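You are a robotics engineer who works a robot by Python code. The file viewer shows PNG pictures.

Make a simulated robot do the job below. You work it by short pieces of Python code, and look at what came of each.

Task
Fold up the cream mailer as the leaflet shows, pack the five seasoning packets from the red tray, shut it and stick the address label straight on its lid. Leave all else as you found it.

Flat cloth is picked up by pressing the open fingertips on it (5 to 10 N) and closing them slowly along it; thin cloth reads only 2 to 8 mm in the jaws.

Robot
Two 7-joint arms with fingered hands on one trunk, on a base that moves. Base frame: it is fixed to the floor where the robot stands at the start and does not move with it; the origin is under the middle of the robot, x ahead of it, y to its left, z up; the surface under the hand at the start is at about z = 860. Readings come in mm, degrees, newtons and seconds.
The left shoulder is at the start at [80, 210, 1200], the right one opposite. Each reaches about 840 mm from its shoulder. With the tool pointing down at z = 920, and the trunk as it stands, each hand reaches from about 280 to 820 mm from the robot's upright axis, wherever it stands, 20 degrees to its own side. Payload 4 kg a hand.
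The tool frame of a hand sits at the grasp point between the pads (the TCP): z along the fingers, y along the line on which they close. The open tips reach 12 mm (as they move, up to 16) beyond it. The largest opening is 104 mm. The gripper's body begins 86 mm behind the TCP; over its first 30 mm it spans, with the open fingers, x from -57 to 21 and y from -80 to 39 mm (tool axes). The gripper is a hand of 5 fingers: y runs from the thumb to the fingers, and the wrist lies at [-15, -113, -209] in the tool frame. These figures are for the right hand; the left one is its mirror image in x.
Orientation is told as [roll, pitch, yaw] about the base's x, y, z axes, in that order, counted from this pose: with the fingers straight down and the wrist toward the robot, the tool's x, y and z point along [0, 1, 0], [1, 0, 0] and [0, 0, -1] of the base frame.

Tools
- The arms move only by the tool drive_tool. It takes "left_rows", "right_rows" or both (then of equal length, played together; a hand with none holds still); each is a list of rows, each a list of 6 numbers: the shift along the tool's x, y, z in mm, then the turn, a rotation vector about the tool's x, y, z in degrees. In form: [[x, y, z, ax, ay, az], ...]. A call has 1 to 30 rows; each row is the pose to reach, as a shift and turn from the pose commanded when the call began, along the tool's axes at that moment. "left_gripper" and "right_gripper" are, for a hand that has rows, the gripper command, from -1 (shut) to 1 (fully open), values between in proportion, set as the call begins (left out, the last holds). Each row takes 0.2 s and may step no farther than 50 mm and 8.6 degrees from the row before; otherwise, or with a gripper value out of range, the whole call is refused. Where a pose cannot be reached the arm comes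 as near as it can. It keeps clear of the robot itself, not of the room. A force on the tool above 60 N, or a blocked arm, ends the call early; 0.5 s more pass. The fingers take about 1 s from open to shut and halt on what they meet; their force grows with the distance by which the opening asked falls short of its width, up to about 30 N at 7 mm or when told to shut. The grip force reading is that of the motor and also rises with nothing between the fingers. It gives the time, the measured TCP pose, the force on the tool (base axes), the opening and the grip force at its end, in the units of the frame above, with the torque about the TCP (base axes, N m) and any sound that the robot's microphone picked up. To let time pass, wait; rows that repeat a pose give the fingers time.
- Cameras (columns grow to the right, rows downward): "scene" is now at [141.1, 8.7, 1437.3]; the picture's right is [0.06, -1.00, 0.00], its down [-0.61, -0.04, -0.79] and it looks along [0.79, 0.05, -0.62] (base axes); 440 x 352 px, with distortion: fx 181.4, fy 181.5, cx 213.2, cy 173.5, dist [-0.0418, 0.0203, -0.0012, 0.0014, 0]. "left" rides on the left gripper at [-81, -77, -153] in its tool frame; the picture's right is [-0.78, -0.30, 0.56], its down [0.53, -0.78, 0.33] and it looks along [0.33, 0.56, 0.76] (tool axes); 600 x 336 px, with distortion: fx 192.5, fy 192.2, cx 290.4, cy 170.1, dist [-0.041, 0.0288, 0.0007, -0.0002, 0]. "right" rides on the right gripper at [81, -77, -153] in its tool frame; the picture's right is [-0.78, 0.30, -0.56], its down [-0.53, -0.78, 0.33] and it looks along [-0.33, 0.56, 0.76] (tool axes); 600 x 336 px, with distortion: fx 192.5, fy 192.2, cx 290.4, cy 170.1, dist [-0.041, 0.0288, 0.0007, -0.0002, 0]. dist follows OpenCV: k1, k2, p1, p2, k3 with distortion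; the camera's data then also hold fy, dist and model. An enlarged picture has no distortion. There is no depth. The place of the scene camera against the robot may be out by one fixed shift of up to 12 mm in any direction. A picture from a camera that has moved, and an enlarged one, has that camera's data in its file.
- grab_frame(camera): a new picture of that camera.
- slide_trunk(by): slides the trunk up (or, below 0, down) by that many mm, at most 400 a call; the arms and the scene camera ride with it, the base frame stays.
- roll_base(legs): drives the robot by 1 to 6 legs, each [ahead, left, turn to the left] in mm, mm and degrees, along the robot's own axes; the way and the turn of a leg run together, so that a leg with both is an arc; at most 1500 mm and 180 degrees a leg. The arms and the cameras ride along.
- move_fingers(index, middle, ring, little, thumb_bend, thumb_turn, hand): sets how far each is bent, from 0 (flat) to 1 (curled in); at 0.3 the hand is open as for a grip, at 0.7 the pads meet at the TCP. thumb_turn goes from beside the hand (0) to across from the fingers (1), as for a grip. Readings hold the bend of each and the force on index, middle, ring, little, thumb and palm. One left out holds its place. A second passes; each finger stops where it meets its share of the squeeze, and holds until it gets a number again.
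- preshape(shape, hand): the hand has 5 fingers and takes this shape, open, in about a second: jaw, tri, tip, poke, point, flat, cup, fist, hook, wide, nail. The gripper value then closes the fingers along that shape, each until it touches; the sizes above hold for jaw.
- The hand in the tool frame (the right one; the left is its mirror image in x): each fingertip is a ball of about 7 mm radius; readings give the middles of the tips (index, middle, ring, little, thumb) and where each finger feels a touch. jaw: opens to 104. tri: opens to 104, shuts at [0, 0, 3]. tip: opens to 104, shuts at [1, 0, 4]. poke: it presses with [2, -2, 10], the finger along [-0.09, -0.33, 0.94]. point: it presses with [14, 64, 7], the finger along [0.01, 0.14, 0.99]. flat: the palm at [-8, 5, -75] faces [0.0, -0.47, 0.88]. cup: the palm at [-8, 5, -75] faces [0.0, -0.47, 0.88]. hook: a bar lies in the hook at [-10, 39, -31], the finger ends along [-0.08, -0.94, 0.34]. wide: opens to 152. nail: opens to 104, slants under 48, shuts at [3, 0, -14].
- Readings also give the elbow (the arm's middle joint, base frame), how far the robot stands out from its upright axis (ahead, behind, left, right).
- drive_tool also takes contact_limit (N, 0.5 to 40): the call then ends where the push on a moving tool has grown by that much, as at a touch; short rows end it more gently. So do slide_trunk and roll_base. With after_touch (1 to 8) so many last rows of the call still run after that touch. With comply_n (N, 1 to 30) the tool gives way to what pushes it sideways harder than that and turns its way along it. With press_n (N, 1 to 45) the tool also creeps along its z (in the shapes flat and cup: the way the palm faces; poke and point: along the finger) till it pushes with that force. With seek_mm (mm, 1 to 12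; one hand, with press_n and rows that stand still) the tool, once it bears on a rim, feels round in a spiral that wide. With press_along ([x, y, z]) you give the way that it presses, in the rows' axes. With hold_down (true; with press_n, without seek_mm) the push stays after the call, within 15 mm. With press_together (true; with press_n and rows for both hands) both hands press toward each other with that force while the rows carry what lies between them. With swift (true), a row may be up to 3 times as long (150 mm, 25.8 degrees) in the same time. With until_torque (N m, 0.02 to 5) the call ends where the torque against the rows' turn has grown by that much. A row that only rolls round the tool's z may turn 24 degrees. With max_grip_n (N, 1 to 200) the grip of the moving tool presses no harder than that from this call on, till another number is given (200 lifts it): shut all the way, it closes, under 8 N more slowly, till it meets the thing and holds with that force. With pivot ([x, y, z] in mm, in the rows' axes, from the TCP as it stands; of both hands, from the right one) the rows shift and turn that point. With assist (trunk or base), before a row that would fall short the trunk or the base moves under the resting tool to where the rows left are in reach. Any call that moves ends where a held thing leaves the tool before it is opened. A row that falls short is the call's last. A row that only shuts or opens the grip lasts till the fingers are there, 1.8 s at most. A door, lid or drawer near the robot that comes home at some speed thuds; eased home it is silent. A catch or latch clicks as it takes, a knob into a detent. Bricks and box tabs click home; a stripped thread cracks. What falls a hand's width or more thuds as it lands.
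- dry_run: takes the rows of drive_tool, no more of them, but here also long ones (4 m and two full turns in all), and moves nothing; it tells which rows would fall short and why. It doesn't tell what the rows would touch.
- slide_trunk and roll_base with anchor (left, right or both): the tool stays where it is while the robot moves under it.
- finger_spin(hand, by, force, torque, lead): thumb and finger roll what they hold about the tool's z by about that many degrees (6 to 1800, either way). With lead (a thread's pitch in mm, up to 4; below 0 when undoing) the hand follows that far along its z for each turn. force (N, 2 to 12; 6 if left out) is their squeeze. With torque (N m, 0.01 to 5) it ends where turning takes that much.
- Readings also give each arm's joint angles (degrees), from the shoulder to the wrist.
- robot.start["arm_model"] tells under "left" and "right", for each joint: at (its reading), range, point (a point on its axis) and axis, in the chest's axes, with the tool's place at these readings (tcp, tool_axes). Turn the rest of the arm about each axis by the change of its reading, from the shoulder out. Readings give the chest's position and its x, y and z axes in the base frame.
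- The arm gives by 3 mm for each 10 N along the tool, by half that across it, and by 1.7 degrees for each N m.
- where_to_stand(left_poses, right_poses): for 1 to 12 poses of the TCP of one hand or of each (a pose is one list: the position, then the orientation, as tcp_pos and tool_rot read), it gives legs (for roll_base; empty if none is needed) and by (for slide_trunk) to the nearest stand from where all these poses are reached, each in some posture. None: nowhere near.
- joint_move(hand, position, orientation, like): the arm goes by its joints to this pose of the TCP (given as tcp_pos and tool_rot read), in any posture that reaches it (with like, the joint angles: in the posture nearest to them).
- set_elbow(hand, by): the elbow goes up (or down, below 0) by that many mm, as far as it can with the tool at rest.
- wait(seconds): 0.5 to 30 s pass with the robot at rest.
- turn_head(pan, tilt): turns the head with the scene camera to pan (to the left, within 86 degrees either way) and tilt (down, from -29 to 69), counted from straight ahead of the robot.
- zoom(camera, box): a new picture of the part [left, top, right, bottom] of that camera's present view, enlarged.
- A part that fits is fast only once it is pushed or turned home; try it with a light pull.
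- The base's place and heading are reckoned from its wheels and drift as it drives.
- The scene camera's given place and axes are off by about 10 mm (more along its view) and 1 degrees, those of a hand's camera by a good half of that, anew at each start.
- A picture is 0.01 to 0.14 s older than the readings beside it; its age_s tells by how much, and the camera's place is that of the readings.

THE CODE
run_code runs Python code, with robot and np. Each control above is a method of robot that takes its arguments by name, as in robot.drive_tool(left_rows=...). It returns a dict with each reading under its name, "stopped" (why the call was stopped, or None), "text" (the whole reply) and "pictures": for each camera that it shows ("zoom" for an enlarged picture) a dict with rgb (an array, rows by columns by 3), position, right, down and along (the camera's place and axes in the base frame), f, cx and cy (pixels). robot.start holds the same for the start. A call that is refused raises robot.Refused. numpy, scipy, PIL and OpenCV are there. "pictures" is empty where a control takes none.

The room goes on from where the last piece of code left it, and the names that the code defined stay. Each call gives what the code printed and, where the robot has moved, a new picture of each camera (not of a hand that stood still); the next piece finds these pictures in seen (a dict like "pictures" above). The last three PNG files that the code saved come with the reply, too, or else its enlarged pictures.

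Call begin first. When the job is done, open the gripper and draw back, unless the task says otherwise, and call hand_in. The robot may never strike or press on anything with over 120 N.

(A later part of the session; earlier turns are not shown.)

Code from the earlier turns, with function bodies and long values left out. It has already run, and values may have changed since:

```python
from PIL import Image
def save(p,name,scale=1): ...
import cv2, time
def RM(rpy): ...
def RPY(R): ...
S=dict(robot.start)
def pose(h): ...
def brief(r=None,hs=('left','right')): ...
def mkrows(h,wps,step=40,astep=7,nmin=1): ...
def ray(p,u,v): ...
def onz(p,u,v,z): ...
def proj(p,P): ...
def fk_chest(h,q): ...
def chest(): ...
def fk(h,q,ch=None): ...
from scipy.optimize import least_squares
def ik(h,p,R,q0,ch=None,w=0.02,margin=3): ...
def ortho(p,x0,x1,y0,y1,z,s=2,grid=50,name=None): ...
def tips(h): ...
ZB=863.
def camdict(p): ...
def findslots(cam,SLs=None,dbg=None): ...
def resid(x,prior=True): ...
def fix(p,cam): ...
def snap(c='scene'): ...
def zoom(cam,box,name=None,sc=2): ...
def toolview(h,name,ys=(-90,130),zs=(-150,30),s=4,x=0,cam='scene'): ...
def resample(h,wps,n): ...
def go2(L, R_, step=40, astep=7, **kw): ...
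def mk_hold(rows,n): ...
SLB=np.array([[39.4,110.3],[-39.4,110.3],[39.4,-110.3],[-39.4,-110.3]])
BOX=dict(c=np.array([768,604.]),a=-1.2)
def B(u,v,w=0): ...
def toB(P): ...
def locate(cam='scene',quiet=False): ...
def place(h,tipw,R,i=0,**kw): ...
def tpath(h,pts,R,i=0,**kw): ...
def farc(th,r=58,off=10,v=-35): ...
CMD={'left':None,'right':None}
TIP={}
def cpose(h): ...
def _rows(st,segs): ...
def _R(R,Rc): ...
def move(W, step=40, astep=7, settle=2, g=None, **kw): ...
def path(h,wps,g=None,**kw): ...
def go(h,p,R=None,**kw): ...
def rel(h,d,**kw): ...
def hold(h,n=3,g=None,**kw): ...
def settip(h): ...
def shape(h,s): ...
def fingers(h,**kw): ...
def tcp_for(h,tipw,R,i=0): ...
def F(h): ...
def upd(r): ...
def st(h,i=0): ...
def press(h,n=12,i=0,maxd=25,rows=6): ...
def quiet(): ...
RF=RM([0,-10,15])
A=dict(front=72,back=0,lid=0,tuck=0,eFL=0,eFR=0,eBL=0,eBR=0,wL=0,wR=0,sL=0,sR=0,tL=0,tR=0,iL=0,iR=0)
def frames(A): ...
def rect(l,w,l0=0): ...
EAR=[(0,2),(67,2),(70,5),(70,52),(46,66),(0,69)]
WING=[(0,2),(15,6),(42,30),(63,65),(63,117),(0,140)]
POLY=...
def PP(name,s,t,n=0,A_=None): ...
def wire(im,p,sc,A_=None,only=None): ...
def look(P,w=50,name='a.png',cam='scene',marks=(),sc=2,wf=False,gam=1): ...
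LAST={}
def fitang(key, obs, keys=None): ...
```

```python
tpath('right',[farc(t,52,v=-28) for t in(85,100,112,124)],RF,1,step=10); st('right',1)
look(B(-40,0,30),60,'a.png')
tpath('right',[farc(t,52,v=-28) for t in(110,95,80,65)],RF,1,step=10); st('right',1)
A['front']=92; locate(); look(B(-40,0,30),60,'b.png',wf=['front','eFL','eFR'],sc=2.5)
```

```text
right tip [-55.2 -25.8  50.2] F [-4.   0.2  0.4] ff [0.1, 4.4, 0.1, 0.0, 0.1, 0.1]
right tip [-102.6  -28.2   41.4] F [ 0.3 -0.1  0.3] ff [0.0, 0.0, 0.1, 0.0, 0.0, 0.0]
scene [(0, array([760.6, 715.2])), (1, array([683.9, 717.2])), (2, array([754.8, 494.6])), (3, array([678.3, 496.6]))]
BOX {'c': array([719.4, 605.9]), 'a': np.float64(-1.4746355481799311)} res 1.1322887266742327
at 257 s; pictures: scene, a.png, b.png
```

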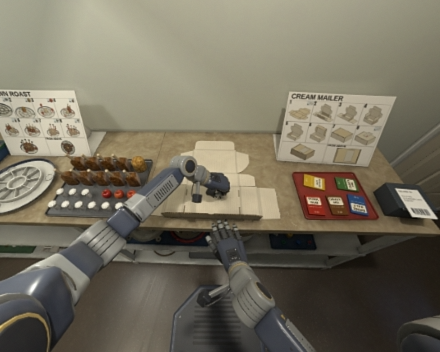

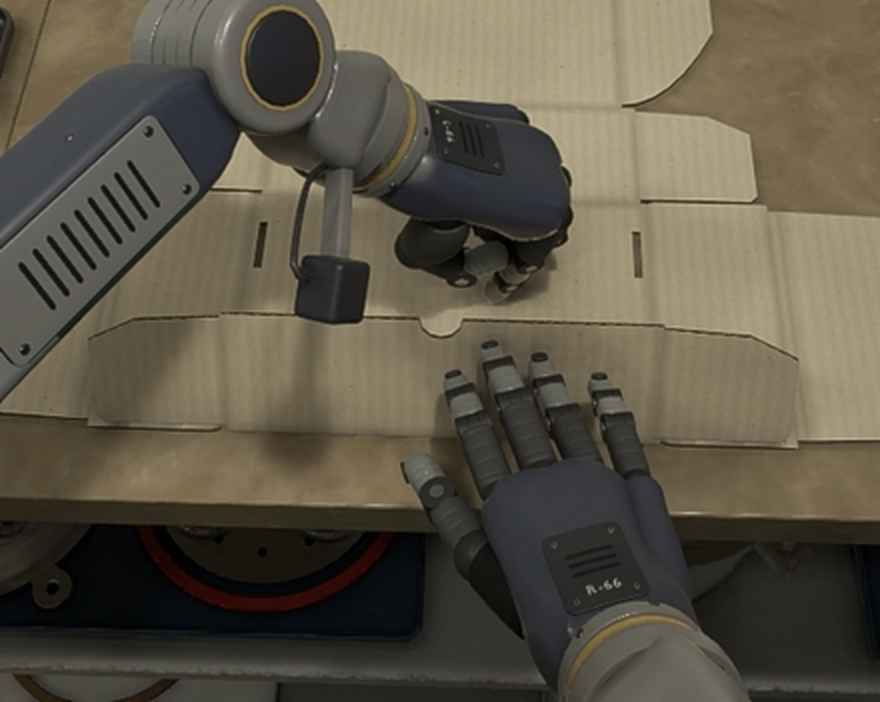

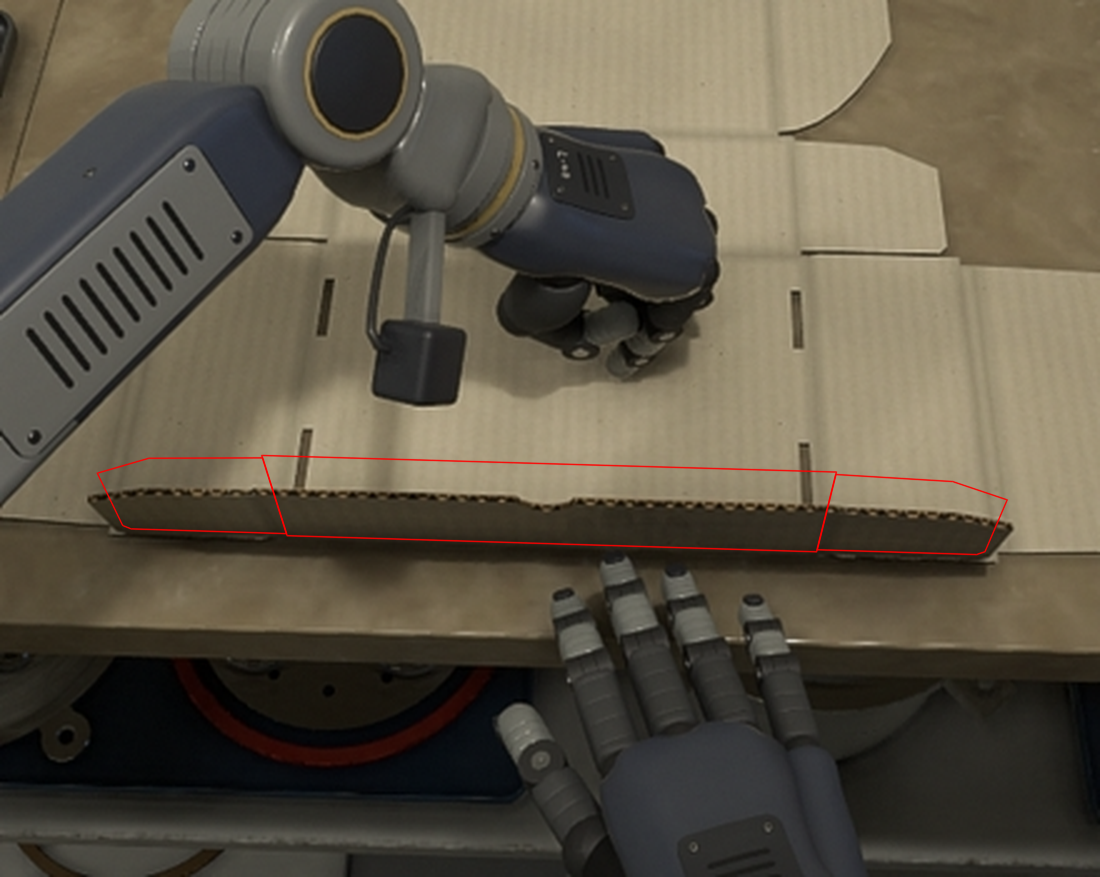

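```python
BOX.update(c=np.array([718.2,605.9]),a=-1.47)
A['front']=120; fitang('front',[('a','front',71,113,221,313),('a','front',71,-113,664,325)])
fitang('front',[('b','front',71,0,545,500)])
upd(robot.wait(seconds=10)); look(B(-40,0,30),60,'b.png',wf=['front'],sc=2.5)
```

```text
{'front': 121.0} res [ 0.7  0.2 -2.2  0.6]
{'front': 80.7} res [0.5 0. ]
at 267 s; pictures: scene, b.png
```

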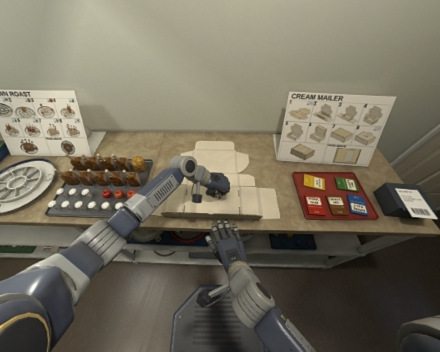

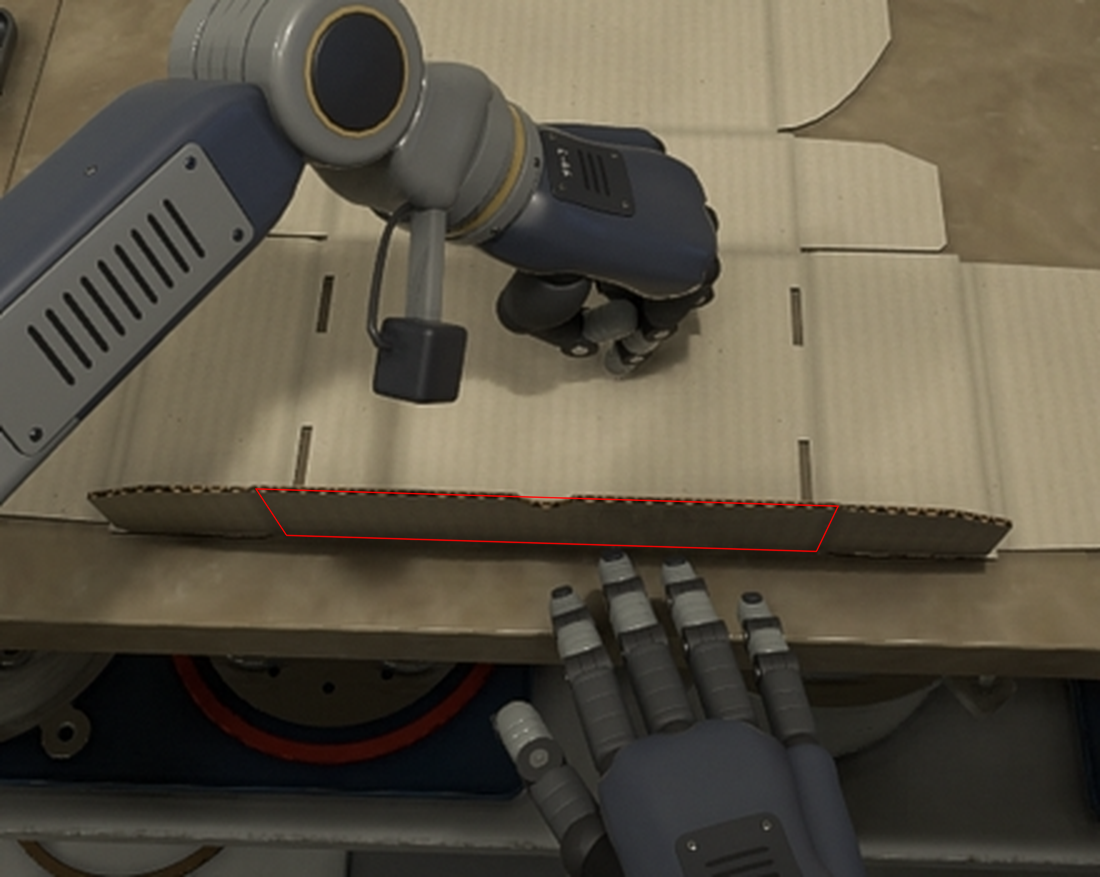

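```python
tpath('right',[farc(t,52,v=-28) for t in(85,100,115,130,143)],RF,1,step=10); st('right',1)
upd(robot.wait(seconds=3)); st('right',1)
A['front']=140; look(B(-40,0,30),60,'a.png',wf=['front'])
tpath('right',[farc(t,52,v=-28) for t in(125,110,95,80,65)],RF,1,step=10); st('right',1)
A['front']=90; look(B(-40,0,30),60,'b.png',wf=['front'],sc=2.5)
```

```text
right tip [-39.2 -25.5  43.1] F [-5.5 -0.1  1.8] ff [0.0, 5.3, 0.0, 0.0, 0.1, 0.1]
right tip [-39.3 -25.6  43.6] F [-3.   0.8  3.3] ff [0.0, 4.5, 0.0, 0.0, 0.0, 0.0]
right tip [-107.8  -29.4   35.5] F [-0.1  0.3 -0. ] ff [0.1, 0.0, 0.1, 0.0, 0.0, 0.0]
at 276 s; pictures: scene, left, a.png, b.png
```

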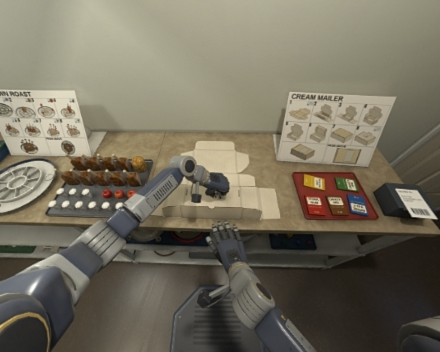

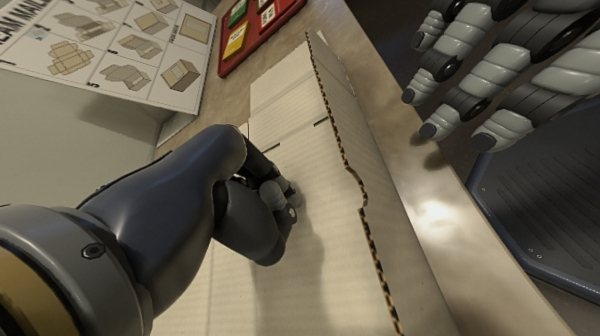

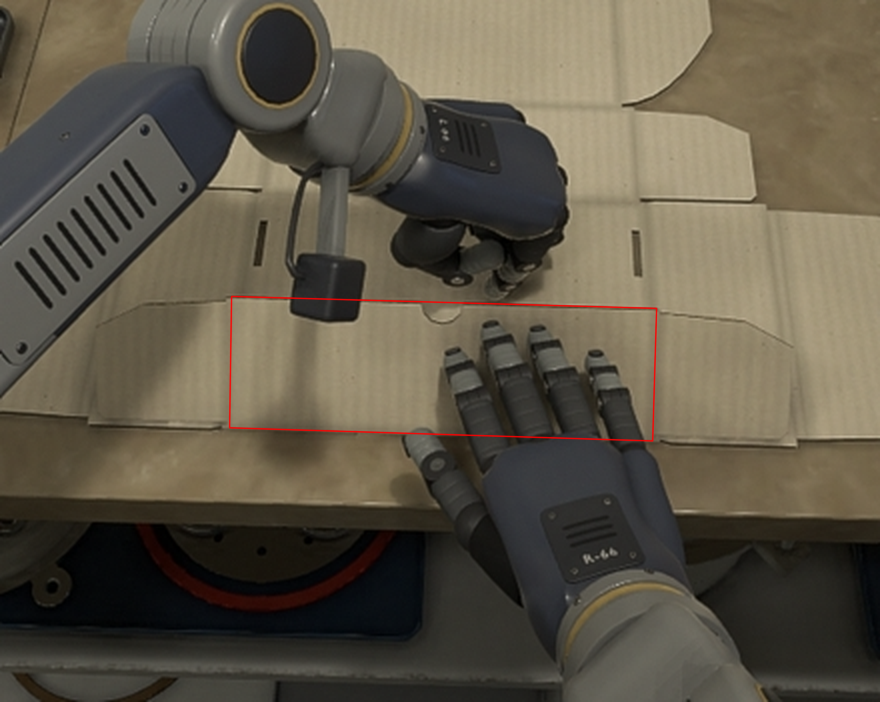

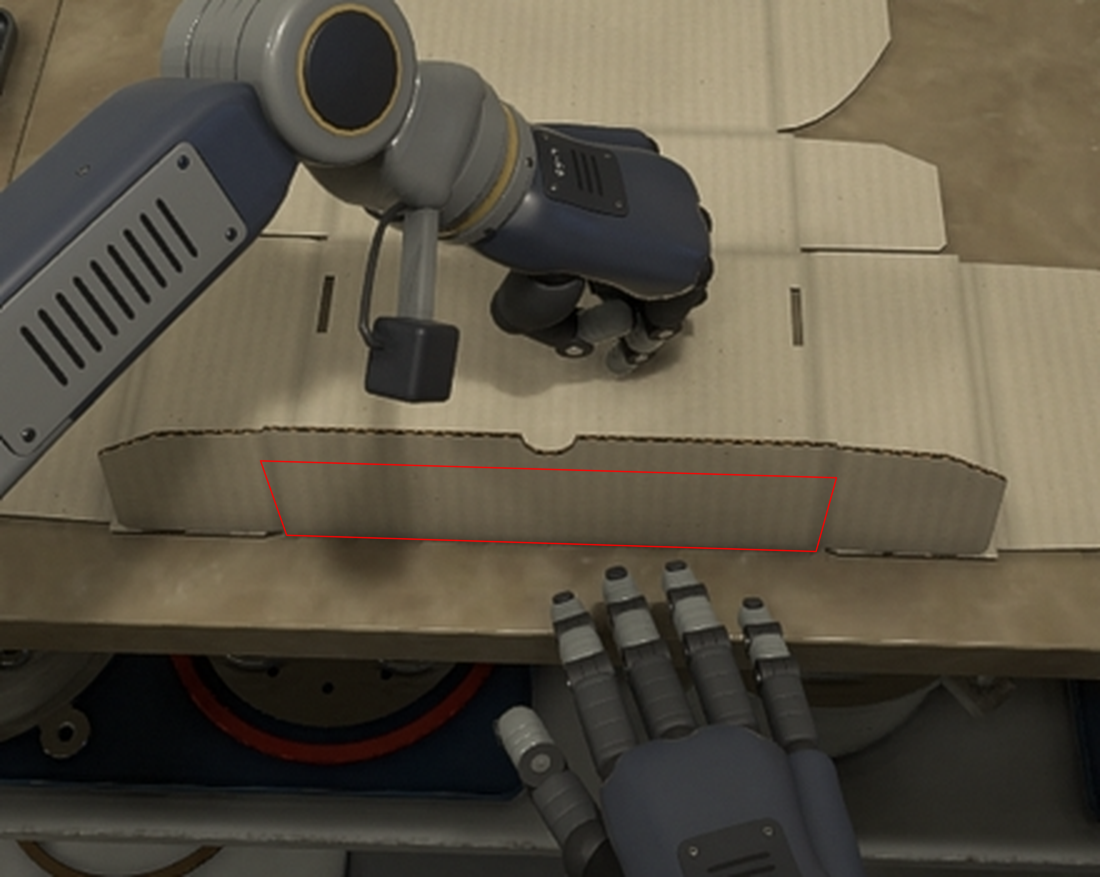

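```python
fitang('front',[('b','front',71,113,264,427),('b','front',71,-113,835,443)])
CMD['left']=None
rel('left',[0,0,110]); go('right',[520,420,980],[0,0,30]); go('right',[660,380,990],[0,0,75])
fingers('right',index=0,middle=0,ring=0,little=0,thumb_bend=1,thumb_turn=1); upd(robot.wait(seconds=1)); settip('right'); print(TIP['right'],S['right_bend'])
def best_ik(h,p,R,ch=None,seeds=([60,45,-55,100,60,-80,-20],[20,50,-60,60,60,-60,-30],[80,30,-30,110,40,-100,0],[40,80,-90,70,90,-50,0])):
    out=[ik(h,np.array(p,float),R,q,ch) for q in seeds]; out.sort(key=lambda o:o[1]+3*o[2]); return out[0]
c0,C0=chest()
for dx,dz in[(0,0),(0,-60),(50,0),(50,-60)]:
    ch=(c0+[dx,0,dz],C0); print(dx,dz)
    for h,(p,R) in[('left',(B(-65,-10,47),RM([0,0,0]))),('left',(B(-65,-10,160),RM([0,0,0]))),('right',tcp_for('right',B(165,-95,7),[0,0,90],0)),('right',tcp_for('right',B(165,-95,7),[0,0,80],0)),('right',tcp_for('right',B(30,-95,70),[0,0,90],0))]:
        q,e,ea=best_ik(h,p,R,ch); print('  ',h,q,round(e,1),round(ea,1))
```

```text
{'front': 102.5} res [ 2.5  0.3 -2.   0.5]
OFF left [ -2.    1.3 -11.3] [ 0.6  0.5 -0. ] [-0.1, -0.3, -0.2] []
[[ 11.9  96.1 -24. ]
 [ -9.5 105.8 -18.7]
 [-33.2  98.1 -23.6]
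 [-54.8  76.2 -36.1]
 [ 37.8  41.6 -47.1]] [0.0, 0.0, 0.0, 0.0, 0.98, 0.06]
0 0
   left [ 23.3  13.  -71.1 100.8 -15.3 -80.1  49. ] 0.0 0.0
   left [  11.1   30.6  -62.2  112.    -1.9 -103.1   52. ] 0.0 0.0
   right [   9.    63.5  -41.8    5.    78.7  -66.3 -109.3] 20.5 8.7
   right [   9.9   62.6  -41.2    5.    79.7  -65.5 -102.2] 8.2 3.5
   right [ 36.4  48.  -58.7  58.4  75.9 -82.6 -82.1] 0.0 0.0
0 -60
   left [ 16.8  21.7 -67.  107.7  -8.7 -92.5  50.4] 0.0 0.0
   left [ 18.8  79.9 -89.6 114.5  43.8 -96.4  91.1] 0.0 0.0
   right [   9.3   69.   -42.3    5.    78.6  -74.3 -105.5] 11.7 5.2
   right [ 11.   67.4 -42.5   7.4  79.3 -73.6 -96.9] 0.1 0.0
   right [ 37.8  52.1 -57.5  65.3  77.9 -88.  -75. ] 0.0 0.0
50 0
   left [ 31.1  -7.5 -71.5 107.7 -29.7 -75.5  37.8] 0.0 0.0
   left [  12.    24.5  -67.9  119.7   -8.4 -108.    53.8] 0.0 0.0
   right [  10.2   62.4  -42.4    5.    79.1  -73.1 -109.6] 3.5 1.5
   right [ 20.3  53.5 -48.5  26.5  78.  -70.  -92.2] 0.0 0.0
   right [ 47.2  41.8 -65.2  72.8  73.3 -84.1 -77.6] 0.0 0.0
50 -60
   left [ 22.9  11.9 -75.5 115.  -17.7 -94.8  49. ] 0.0 0.0
   left [  16.    77.5  -89.8  122.4   42.6 -104.6   98.3] 0.0 0.0
   right [ 16.2  62.6 -46.7  20.1  79.  -80.2 -98.5] 0.0 0.0
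   right [ 25.9  54.8 -51.7  40.   77.  -75.7 -81.9] 0.0 0.0
   right [ 47.2  46.4 -62.8  79.2  76.3 -89.6 -70.3] 0.0 0.0
at 284 s; pictures: scene, right, left
```

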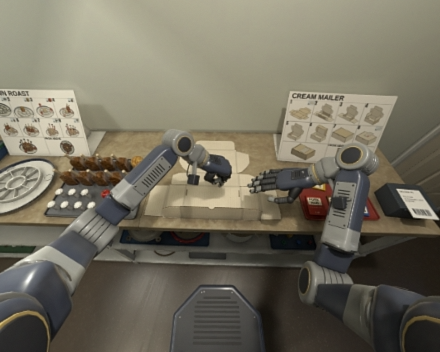

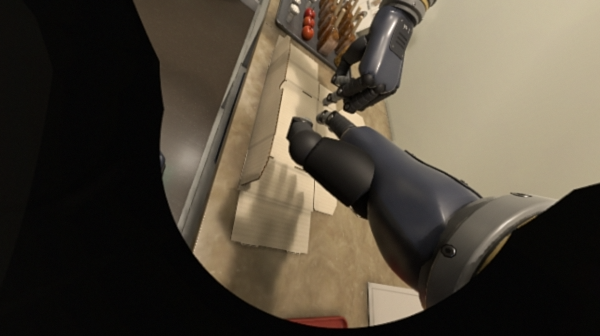

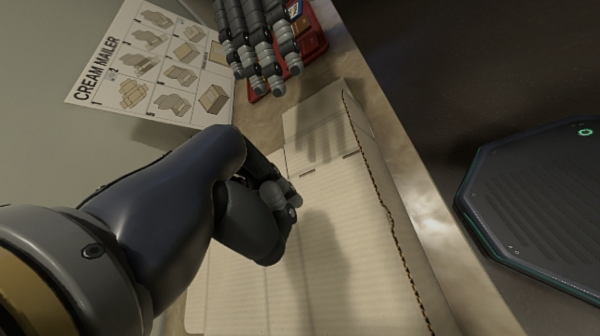

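```python
def jmove(h,p,rpy,like=None):
    p=np.array(p,float); R=_R(rpy,None)
    if like is None: like=best_ik(h,p,R)[0]
    r=upd(robot.joint_move(hand=h,position=[float(v) for v in p],orientation=[float(v) for v in RPY(R)],like=[float(v) for v in like])); CMD[h]=None
    upd(robot.wait(seconds=.5)); print(h,S[h+'_joint angles'],S[h+'_elbow'],r['stopped'])
def base(legs):
    r=upd(robot.roll_base(legs=legs)); upd(robot.wait(seconds=.5)); CMD.update(left=None,right=None); print(S['robot x, y, heading'],r['stopped'])
def trunk(by):
    r=upd(robot.slide_trunk(by=by)); upd(robot.wait(seconds=.5)); CMD.update(left=None,right=None); print(S['chest position'],r['stopped'])
brief()
go('left',[680,760,1050],[0,0,-40])
rel('right',[0,0,110])
jmove('right',[680,400,1100],[0,0,60])
fingers('right',thumb_bend=0.3); fingers('right',thumb_turn=1); fingers('right',thumb_bend=1); upd(robot.wait(seconds=1)); settip('right'); print(TIP['right'],S['right_bend'])
base([[50,0,0]]); trunk(-30); shape('left','jaw')
def locate(cam='scene',use=(0,1,2,3)):
    SLs=np.array([B(*q)[:2] for q in SLB]); o=[q for q in findslots(cam,SLs) if q[1] in use]
    if not o: return
    js=[q[1] for q in o]; X=np.array([q[5][:2] for q in o])
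    def f(z):
        BOX['c']=z[:2].copy(); BOX['a']=z[2]; return np.r_[(np.array([B(*SLB[j])[:2] for j in js])-X).ravel(),0.02*(z[2]-a0)]
    a0=BOX['a']; s=least_squares(f,np.r_[BOX['c'],BOX['a']]); e=f(s.x); print('BOX',BOX['c'],round(BOX['a'],2),'res',np.abs(e).max().round(1))
def findslots(cam,SLs):
    s=snap(cam); H,W=s['rgb'].shape[:2]; out=[]
    for side in (0,1):
        c=SLs[2*side:2*side+2].mean(0)
        pts=np.array([[c[0]+a,c[1]+b,ZB] for a in(-85,85) for b in(-35,35)])
        if np.any((pts-s['position'])@s['along']<30): continue
        uv=proj(s,pts); lo=np.maximum(uv.min(0),0); hi=np.minimum(uv.max(0),[W,H])
        if np.any(hi-lo<8): continue
        p=zoom(cam,[lo[0],lo[1],hi[0],hi[1]])
        x0,x1,y0,y1=c[0]-85,c[0]+85,c[1]-35,c[1]+35
        im=ortho(p,x0,x1,y0,y1,ZB,3,grid=0); g=im.astype(float).mean(2)
        bg=cv2.medianBlur(g.astype(np.uint8),51).astype(float)
        n,lab,st_,cen=cv2.connectedComponentsWithStats((g<bg*0.72).astype(np.uint8))
        for i in range(1,n):
            w_,h_=st_[i,2]/3,st_[i,3]/3
            if 29<h_<35 and 2.5<w_<9 and st_[i,4]>300:
                X=np.array([x1-cen[i,1]/3,y1-cen[i,0]/3,ZB]); j=int(np.argmin(np.linalg.norm(SLs-X[:2],axis=1)))
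                out.append((cam,j,0,0,0,X))
    print(cam,[(o[1],o[5][:2]) for o in out]); return out
locate(); look(B(60,0,0),95,'a.png',wf=True,sc=2.5)
```

```text
t 284.2 stopped None
  left [727.9, 578.9, 971.2] [-0.1, -0.1, -79.9] F [0.5, 0.4, -0.4] w 0.1 ff [0.0, 0.0, 0.1, 0.0, 0.0, 0.0] J [20.0, 45.8, -58.9, 77.8, 63.3, -74.2, -42.1]
  right [660.1, 380.0, 990.2] [0.1, -0.3, 75.1] F [-0.2, -0.8, -0.2] w 50.0 ff [0.0, 0.1, 0.1, 0.0, 0.0, 0.0] J [18.8, 22.1, 0.2, 97.8, 42.0, -115.5, -73.5]
right [56.4, 51.0, -56.0, 106.3, 73.1, -94.1, -27.4] [428.2, 177.9, 1122.8] None
[[ 11.9  96.1 -24. ]
 [ -9.5 105.8 -18.7]
 [-33.2  98.1 -23.6]
 [-54.6  76.3 -37.1]
 [ 18.4  35.1 -32.1]] [0.0, 0.0, 0.0, 0.0, 1.0, 0.52]
[282.2, 586.1, 0.7] None
[286.6, 584.3, 1289.8] None
scene [(0, array([759.9, 714.2])), (2, array([754.2, 493.7]))]
BOX [717.7 605. ] -1.49 res 0.0
at 300 s; pictures: scene, right, left, a.png
```

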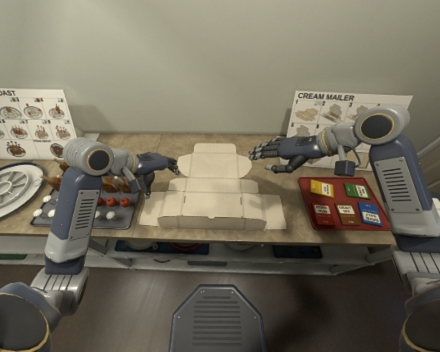

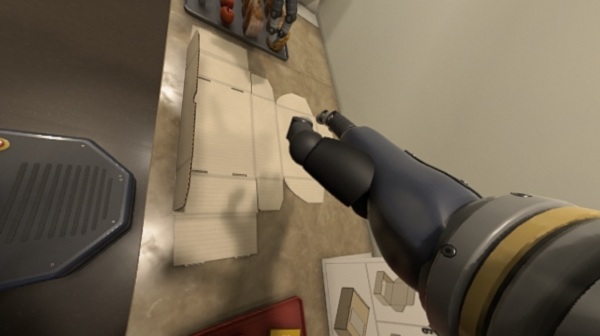

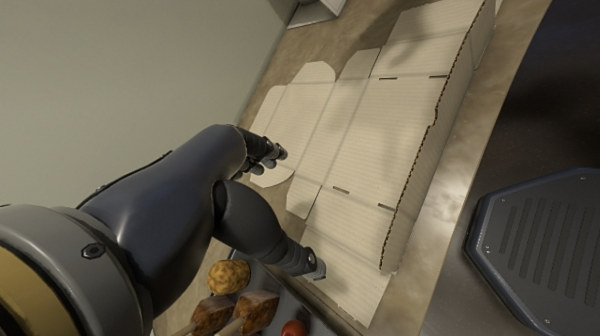

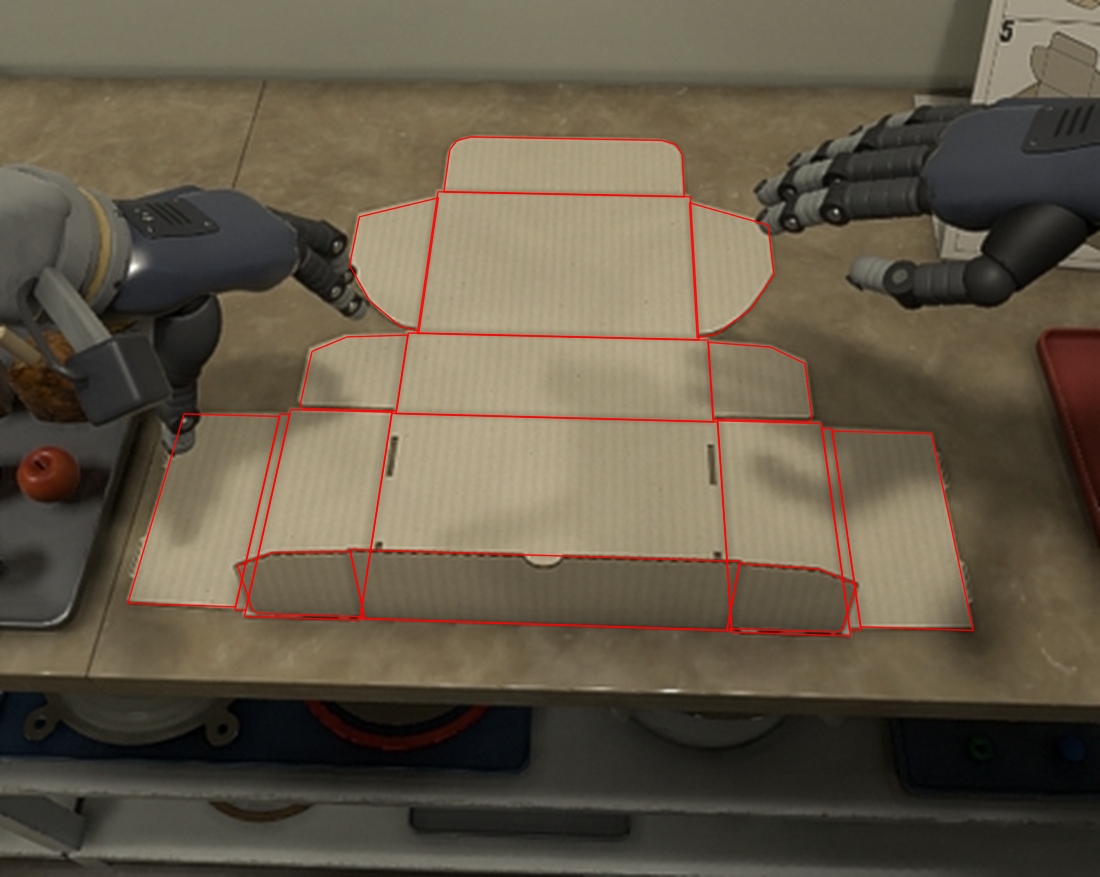

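```python
shape('right','poke'); fingers('right',index=0,middle=0,ring=0,little=0); upd(robot.wait(seconds=1)); settip('right'); print(TIP['right'],S['right_bend'])
i1=toolview('right',None,s=3)
hold('left',3,g=0.0)
path('left',[(B(-64,-10,130),[0,0,-2])]); brief(hs=['left'])
path('left',[(B(-64,-10,48),[0,0,-2])],step=15); st('left')
hold('left',8,g=-1,max_grip_n=20); st('left'); print(S['left_width'],S['left_fingertips'])
save(i1,'b.png'); look(B(0,0,0),80,'a.png')
```

```text
[[  7.7  45.6   6.6]
 [-10.7  56.7  -4.5]
 [-29.3  44.2 -10. ]
 [-44.6  33.  -25.8]
 [  5.2  -2.9 -41. ]] [0.38, 0.34, 0.44, 0.54, 1.0, 1.0]
t 307.6 stopped None
  left [654.7, 595.7, 994.2] [0.1, -0.1, -2.0] F [0.3, -0.2, 0.1] w 50.7 ff [0.1, 0.1, 0.0, 0.0, 0.1, 0.1] J [11.8, 24.3, -67.8, 119.7, -8.3, -106.9, 52.1]
left tip [-32.7 -16.1  42.1] F [0.2 0.1 0.3] ff [0.0, 0.0, 0.0, 0.0, 0.0, 0.0]
left tip [-60.5 -16.4  40.7] F [ 0.1 -0.2  0.2] ff [12.9, 5.1, 1.6, 0.5, 19.6, 0.1]
0.0 [[-6.7, 4.8, 5.3], [11.0, 3.7, 3.0], [28.3, 2.6, 0.1], [43.1, 1.3, -13.1], [-0.7, -8.2, 3.2]]
at 313 s; pictures: scene, right, left, b.png, a.png
```

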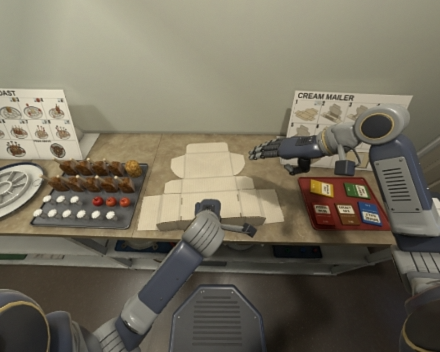

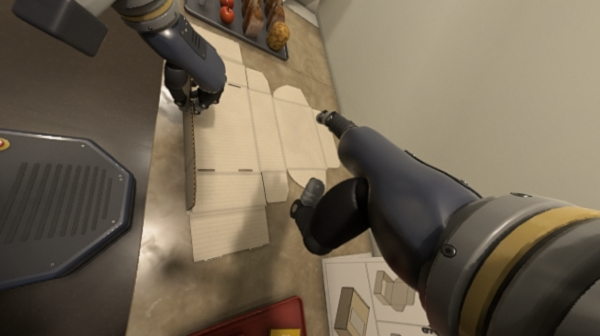

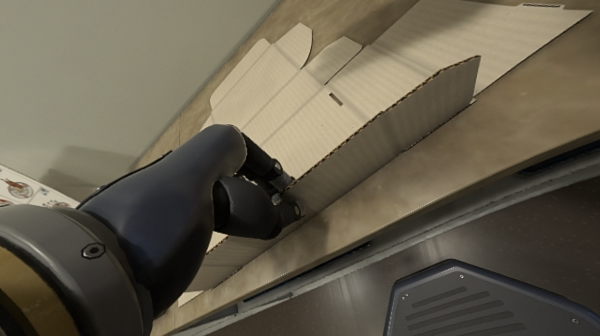

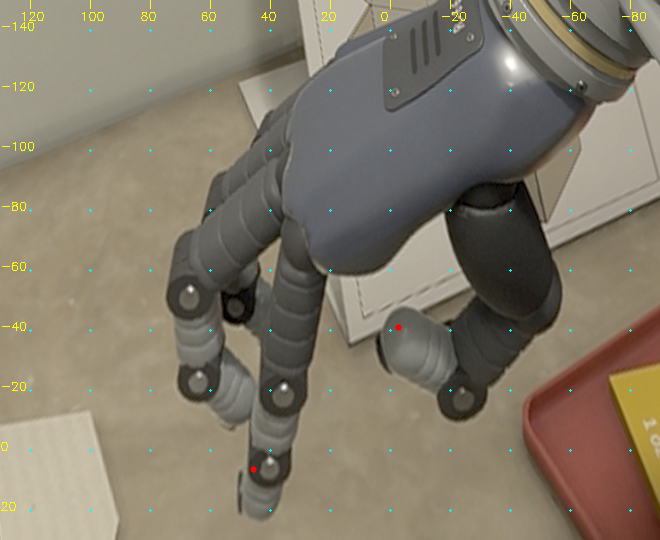

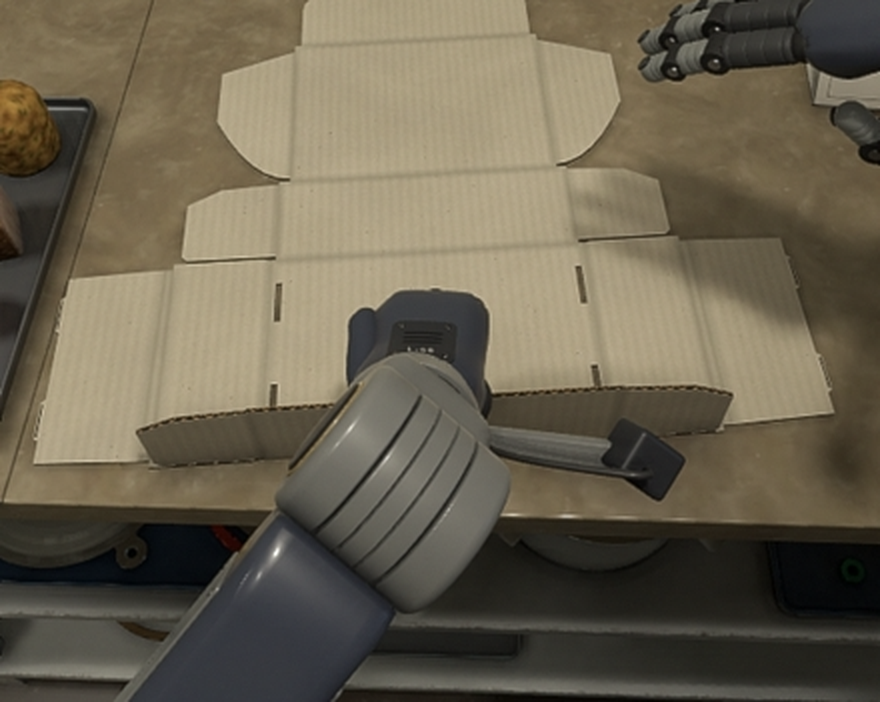

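```python
print(S['right_fingertips'],S['right_bend']); settip('right')
p,R=cpose('left')
path('left',[(p+[0,0,15],None),(p+[0,-4,40],[0,0,-7.5]),(p+[15,-4,100],[0,0,-7.5])],step=8); st('left'); print(S['left_joint angles'])
go('right',[760,330,960],[0,0,80])
look(B(100,-110,20),130,'b.png',cam='right'); look(B(80,0,0),100,'a.png',sc=2.5)
```

```text
[[11.8, 95.9, -25.3], [-10.8, 106.6, -19.8], [-32.6, 98.6, -23.6], [-53.6, 76.1, -36.1], [5.2, -2.9, -41.0]] [0.0, 0.0, 0.0, 0.0, 1.0, 1.0]
left tip [-46.  -19.6 141.1] F [-0.3  0.  -0.6] ff [13.7, 4.6, 2.0, 0.2, 20.3, 0.0]
[11.7, 28.1, -64.1, 119.9, -1.4, -106.2, 47.2]
at 319 s; pictures: scene, right, left, b.png, a.png
```

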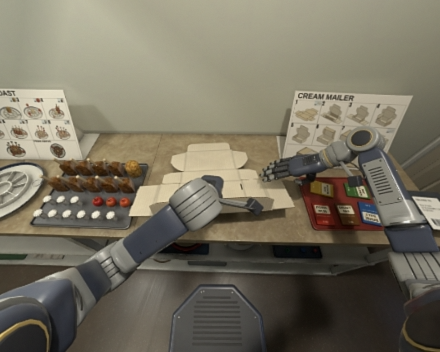

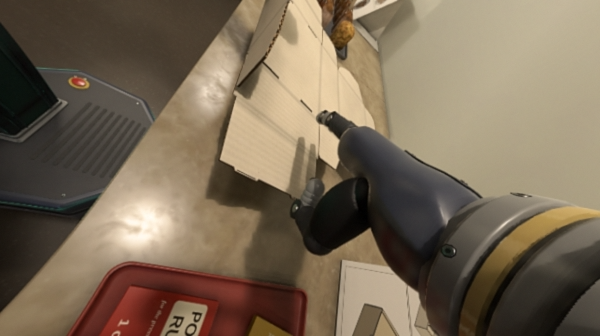

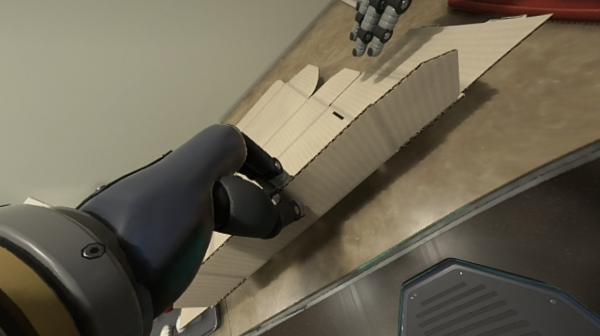

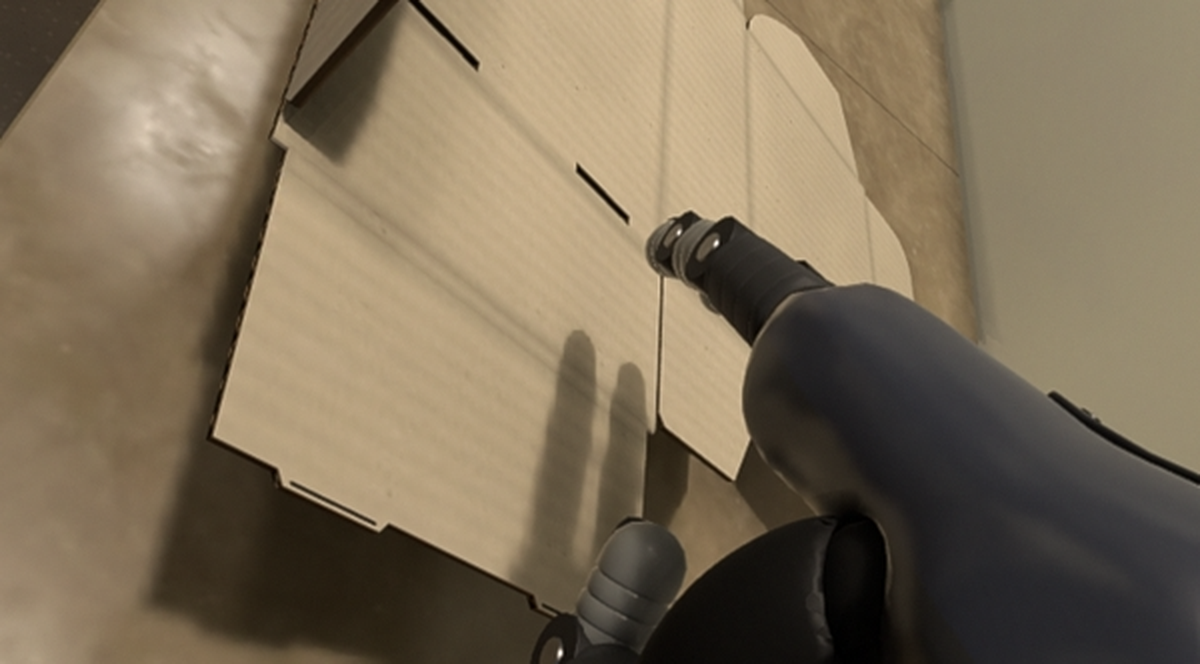

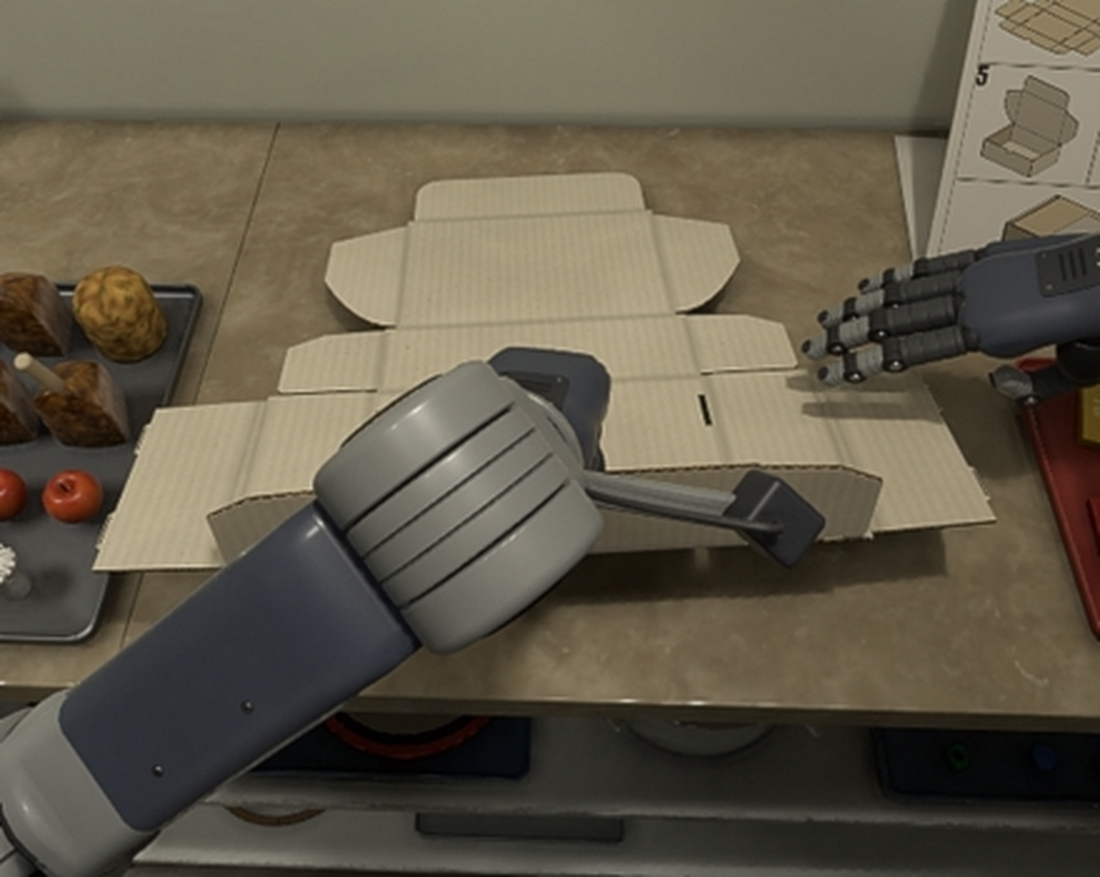

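```python
def pray(pn,u,v):
    p=LAST[pn]; return ray(p,(u+.5)/p['sc']-.5,(v+.5)/p['sc']-.5)
def tri(*obs):
    M=np.zeros((3,3)); b=np.zeros(3); rs=[]
    for pn,u,v in obs:
        o,d=pray(pn,u,v); d=d/np.linalg.norm(d); Q=np.eye(3)-np.outer(d,d); M+=Q; b+=Q@o; rs.append((Q,o))
    X=np.linalg.solve(M,b); return X,round(max(np.linalg.norm(Q@(X-o)) for Q,o in rs),1)
def pz_(pn,u,v,z):
    o,d=pray(pn,u,v); return o+d*(z-o[2])/d[2]
print('ear corner',tri(('a',797,364),('b',737,480)))
print('slot rear end',tri(('a',702,395),('b',628,220)))
print('side front corner',tri(('a',995,521),('b',210,438)))
print('left wing root',tri(('a',385,326),('b',748,28)))
for z in(875,885,895,905): print(z,pz_('a',680,314,z),pz_('a',738,258,z))
print(pz_('a',415,221,866),pz_('a',651,211,866))
```

```text
ear corner (array([839.2, 422. , 921.2]), np.float64(13.8))
slot rear end (array([787.6, 499. , 933.3]), np.float64(0.2))
side front corner (array([679.4, 338.2, 962.9]), np.float64(1.0))
left wing root (array([868.5, 730.6, 905.9]), np.float64(0.1))
875 [905.1 500.9 875. ] [965.7 448.  875. ]
885 [897.1 502.3 885. ] [956.7 450.3 885. ]
895 [889.2 503.8 895. ] [947.7 452.6 895. ]
905 [881.2 505.2 905. ] [938.7 454.9 905. ]
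[1017.5  727.1  866. ] [1029.8  517.5  866. ]
at 319 s; pictures: none, as the robot has not moved
```

```python
p,R=cpose('left')
go('left',p+[-8,-4,0],[0,0,-12],step=3,astep=1.5)
RS=RM([0,-3,85])
tpath('right',[[885,400,930],[885,410,875]],RS,1,step=20); st('right',1); print(tips('right'),S['right_joint angles'])
look([880,490,890],70,'b.png',cam='right'); look([850,560,890],70,'a.png',sc=2.5)
```

```text
right tip [ 174.1 -193.3   11.7] F [-0.   0.5 -0.4] ff [0.1, 0.0, 0.0, 0.0, 0.0, 0.1]
[[863.2 398.4 879.8]
 [886.7 407.2 874.7]
 [907.7 397.  878. ]
 [926.5 372.1 889.2]
 [860.7 298.7 890.4]] [28.4, 61.2, -50.4, 16.1, 84.7, -82.5, -108.8]
at 323 s; pictures: scene, right, left, b.png, a.png
```

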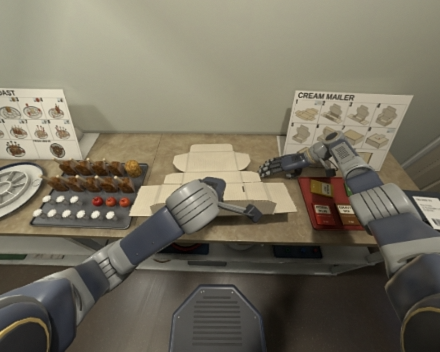

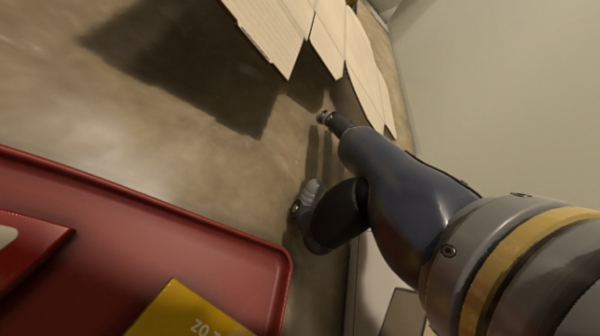

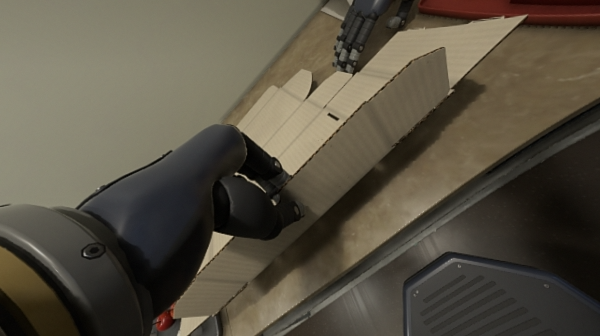

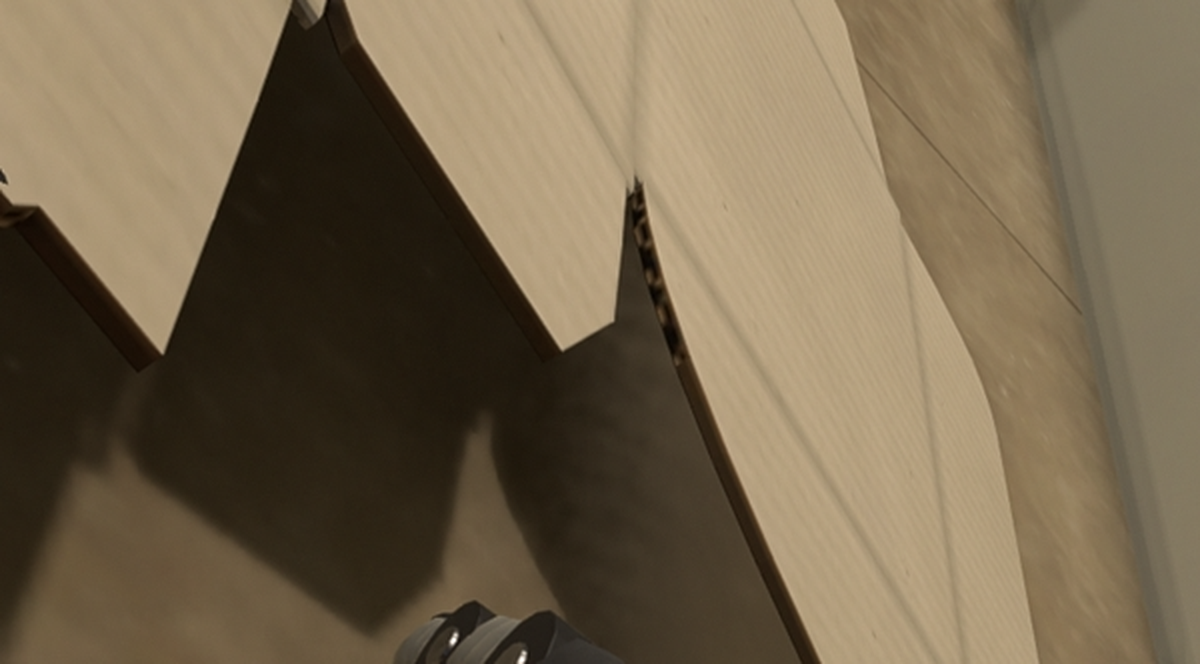

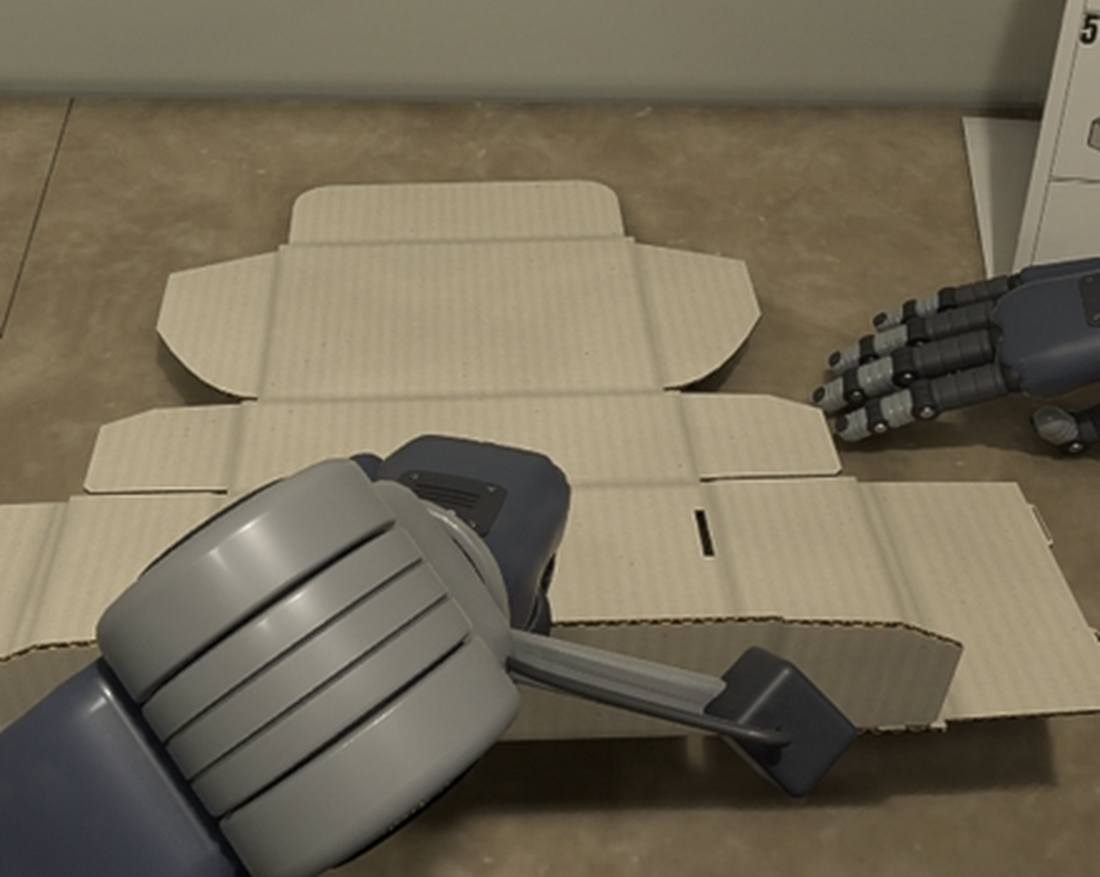

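```python
print('gap apex',tri(('a',672,391),('b',636,182)))
print('ear outer rear',tri(('a',822,408),('b',562,351)))
print('ear corner2',tri(('a',768,395),('b',614,322)))
print(pz_('a',255,399,905),pz_('a',672,391,905),pz_('a',280,245,868),pz_('a',635,238,868))
RS=RM([0,-3,82])
p,R=tcp_for('right',[885,520,871],RS,1); print(robot.dry_run(right_rows=_rows(cpose('right'),[(p,R)]))['text'])
```

```text
gap apex (array([867.8, 496.3, 908.2]), np.float64(0.8))
ear outer rear (array([852.5, 421.2, 913.1]), np.float64(0.3))
ear corner2 (array([863.9, 446.9, 909.7]), np.float64(0.7))
[863.5 715.1 905. ] [869.3 495.9 905. ] [1010.6  720.   868. ] [1016.5  503.5  868. ]
every row is in reach
right fingertips at the last pose, as now bent (base frame): [[860.0, 513.0, 876.0], [884.0, 520.0, 870.0], [905.0, 509.0, 875.0], [922.0, 484.0, 886.0], [852.0, 413.0, 886.0]]
at 323 s; pictures: scene
```

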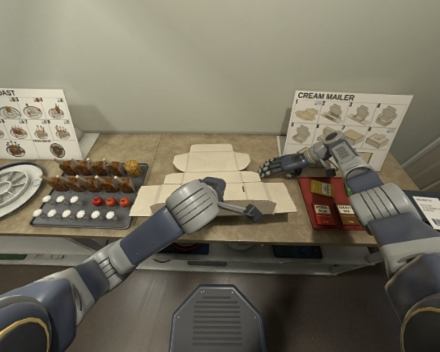

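```python
rel('left',[16,0,45],step=8); brief(hs=['left'])
tpath('right',[[882,420,871],[882,516,871]],RS,1,step=12); st('right',1); print(tips('right'),S['right_joint angles'])
look([850,560,890],70,'a.png',sc=2)
p,R=cpose('left')
path('left',[(p+[-16,0,-45],None),(p+[-25,0,-95],None),(p+[-28,0,-135],None)],step=8); st('left'); st('right',1)
look([800,560,890],80,'b.png',sc=2.5)
```

```text
t 324.4 stopped None
  left [676.0, 589.0, 1054.8] [-0.1, 0.2, -12.0] F [0.3, -0.5, -0.7] w 0.0 ff [13.7, 4.8, 3.0, 0.0, 21.1, 0.0] J [6.2, 38.5, -56.1, 120.2, 9.4, -112.3, 45.5]
right tip [166.3 -82.4   6.7] F [-0.7 -0.4 -0.4] ff [0.0, 0.0, 0.0, 0.3, 0.0, 0.2]
[[857.9 510.4 874.6]
 [881.7 518.3 869.7]
 [902.3 507.3 873. ]
 [920.8 482.8 884.5]
 [851.3 410.9 885.1]] [28.8, 51.6, -56.3, 39.8, 82.7, -73.3, -88.2]
left tip [-66.  -23.9  52.5] F [0.2 0.5 1. ] ff [15.0, 3.3, 2.0, 0.0, 20.6, 0.0]
right tip [166.8 -82.4   6.5] F [-0.1 -0.5 -0.8] ff [0.1, 0.1, 0.1, 0.0, 0.0, 0.8]
at 331 s; pictures: scene, right, left, a.png, b.png
```

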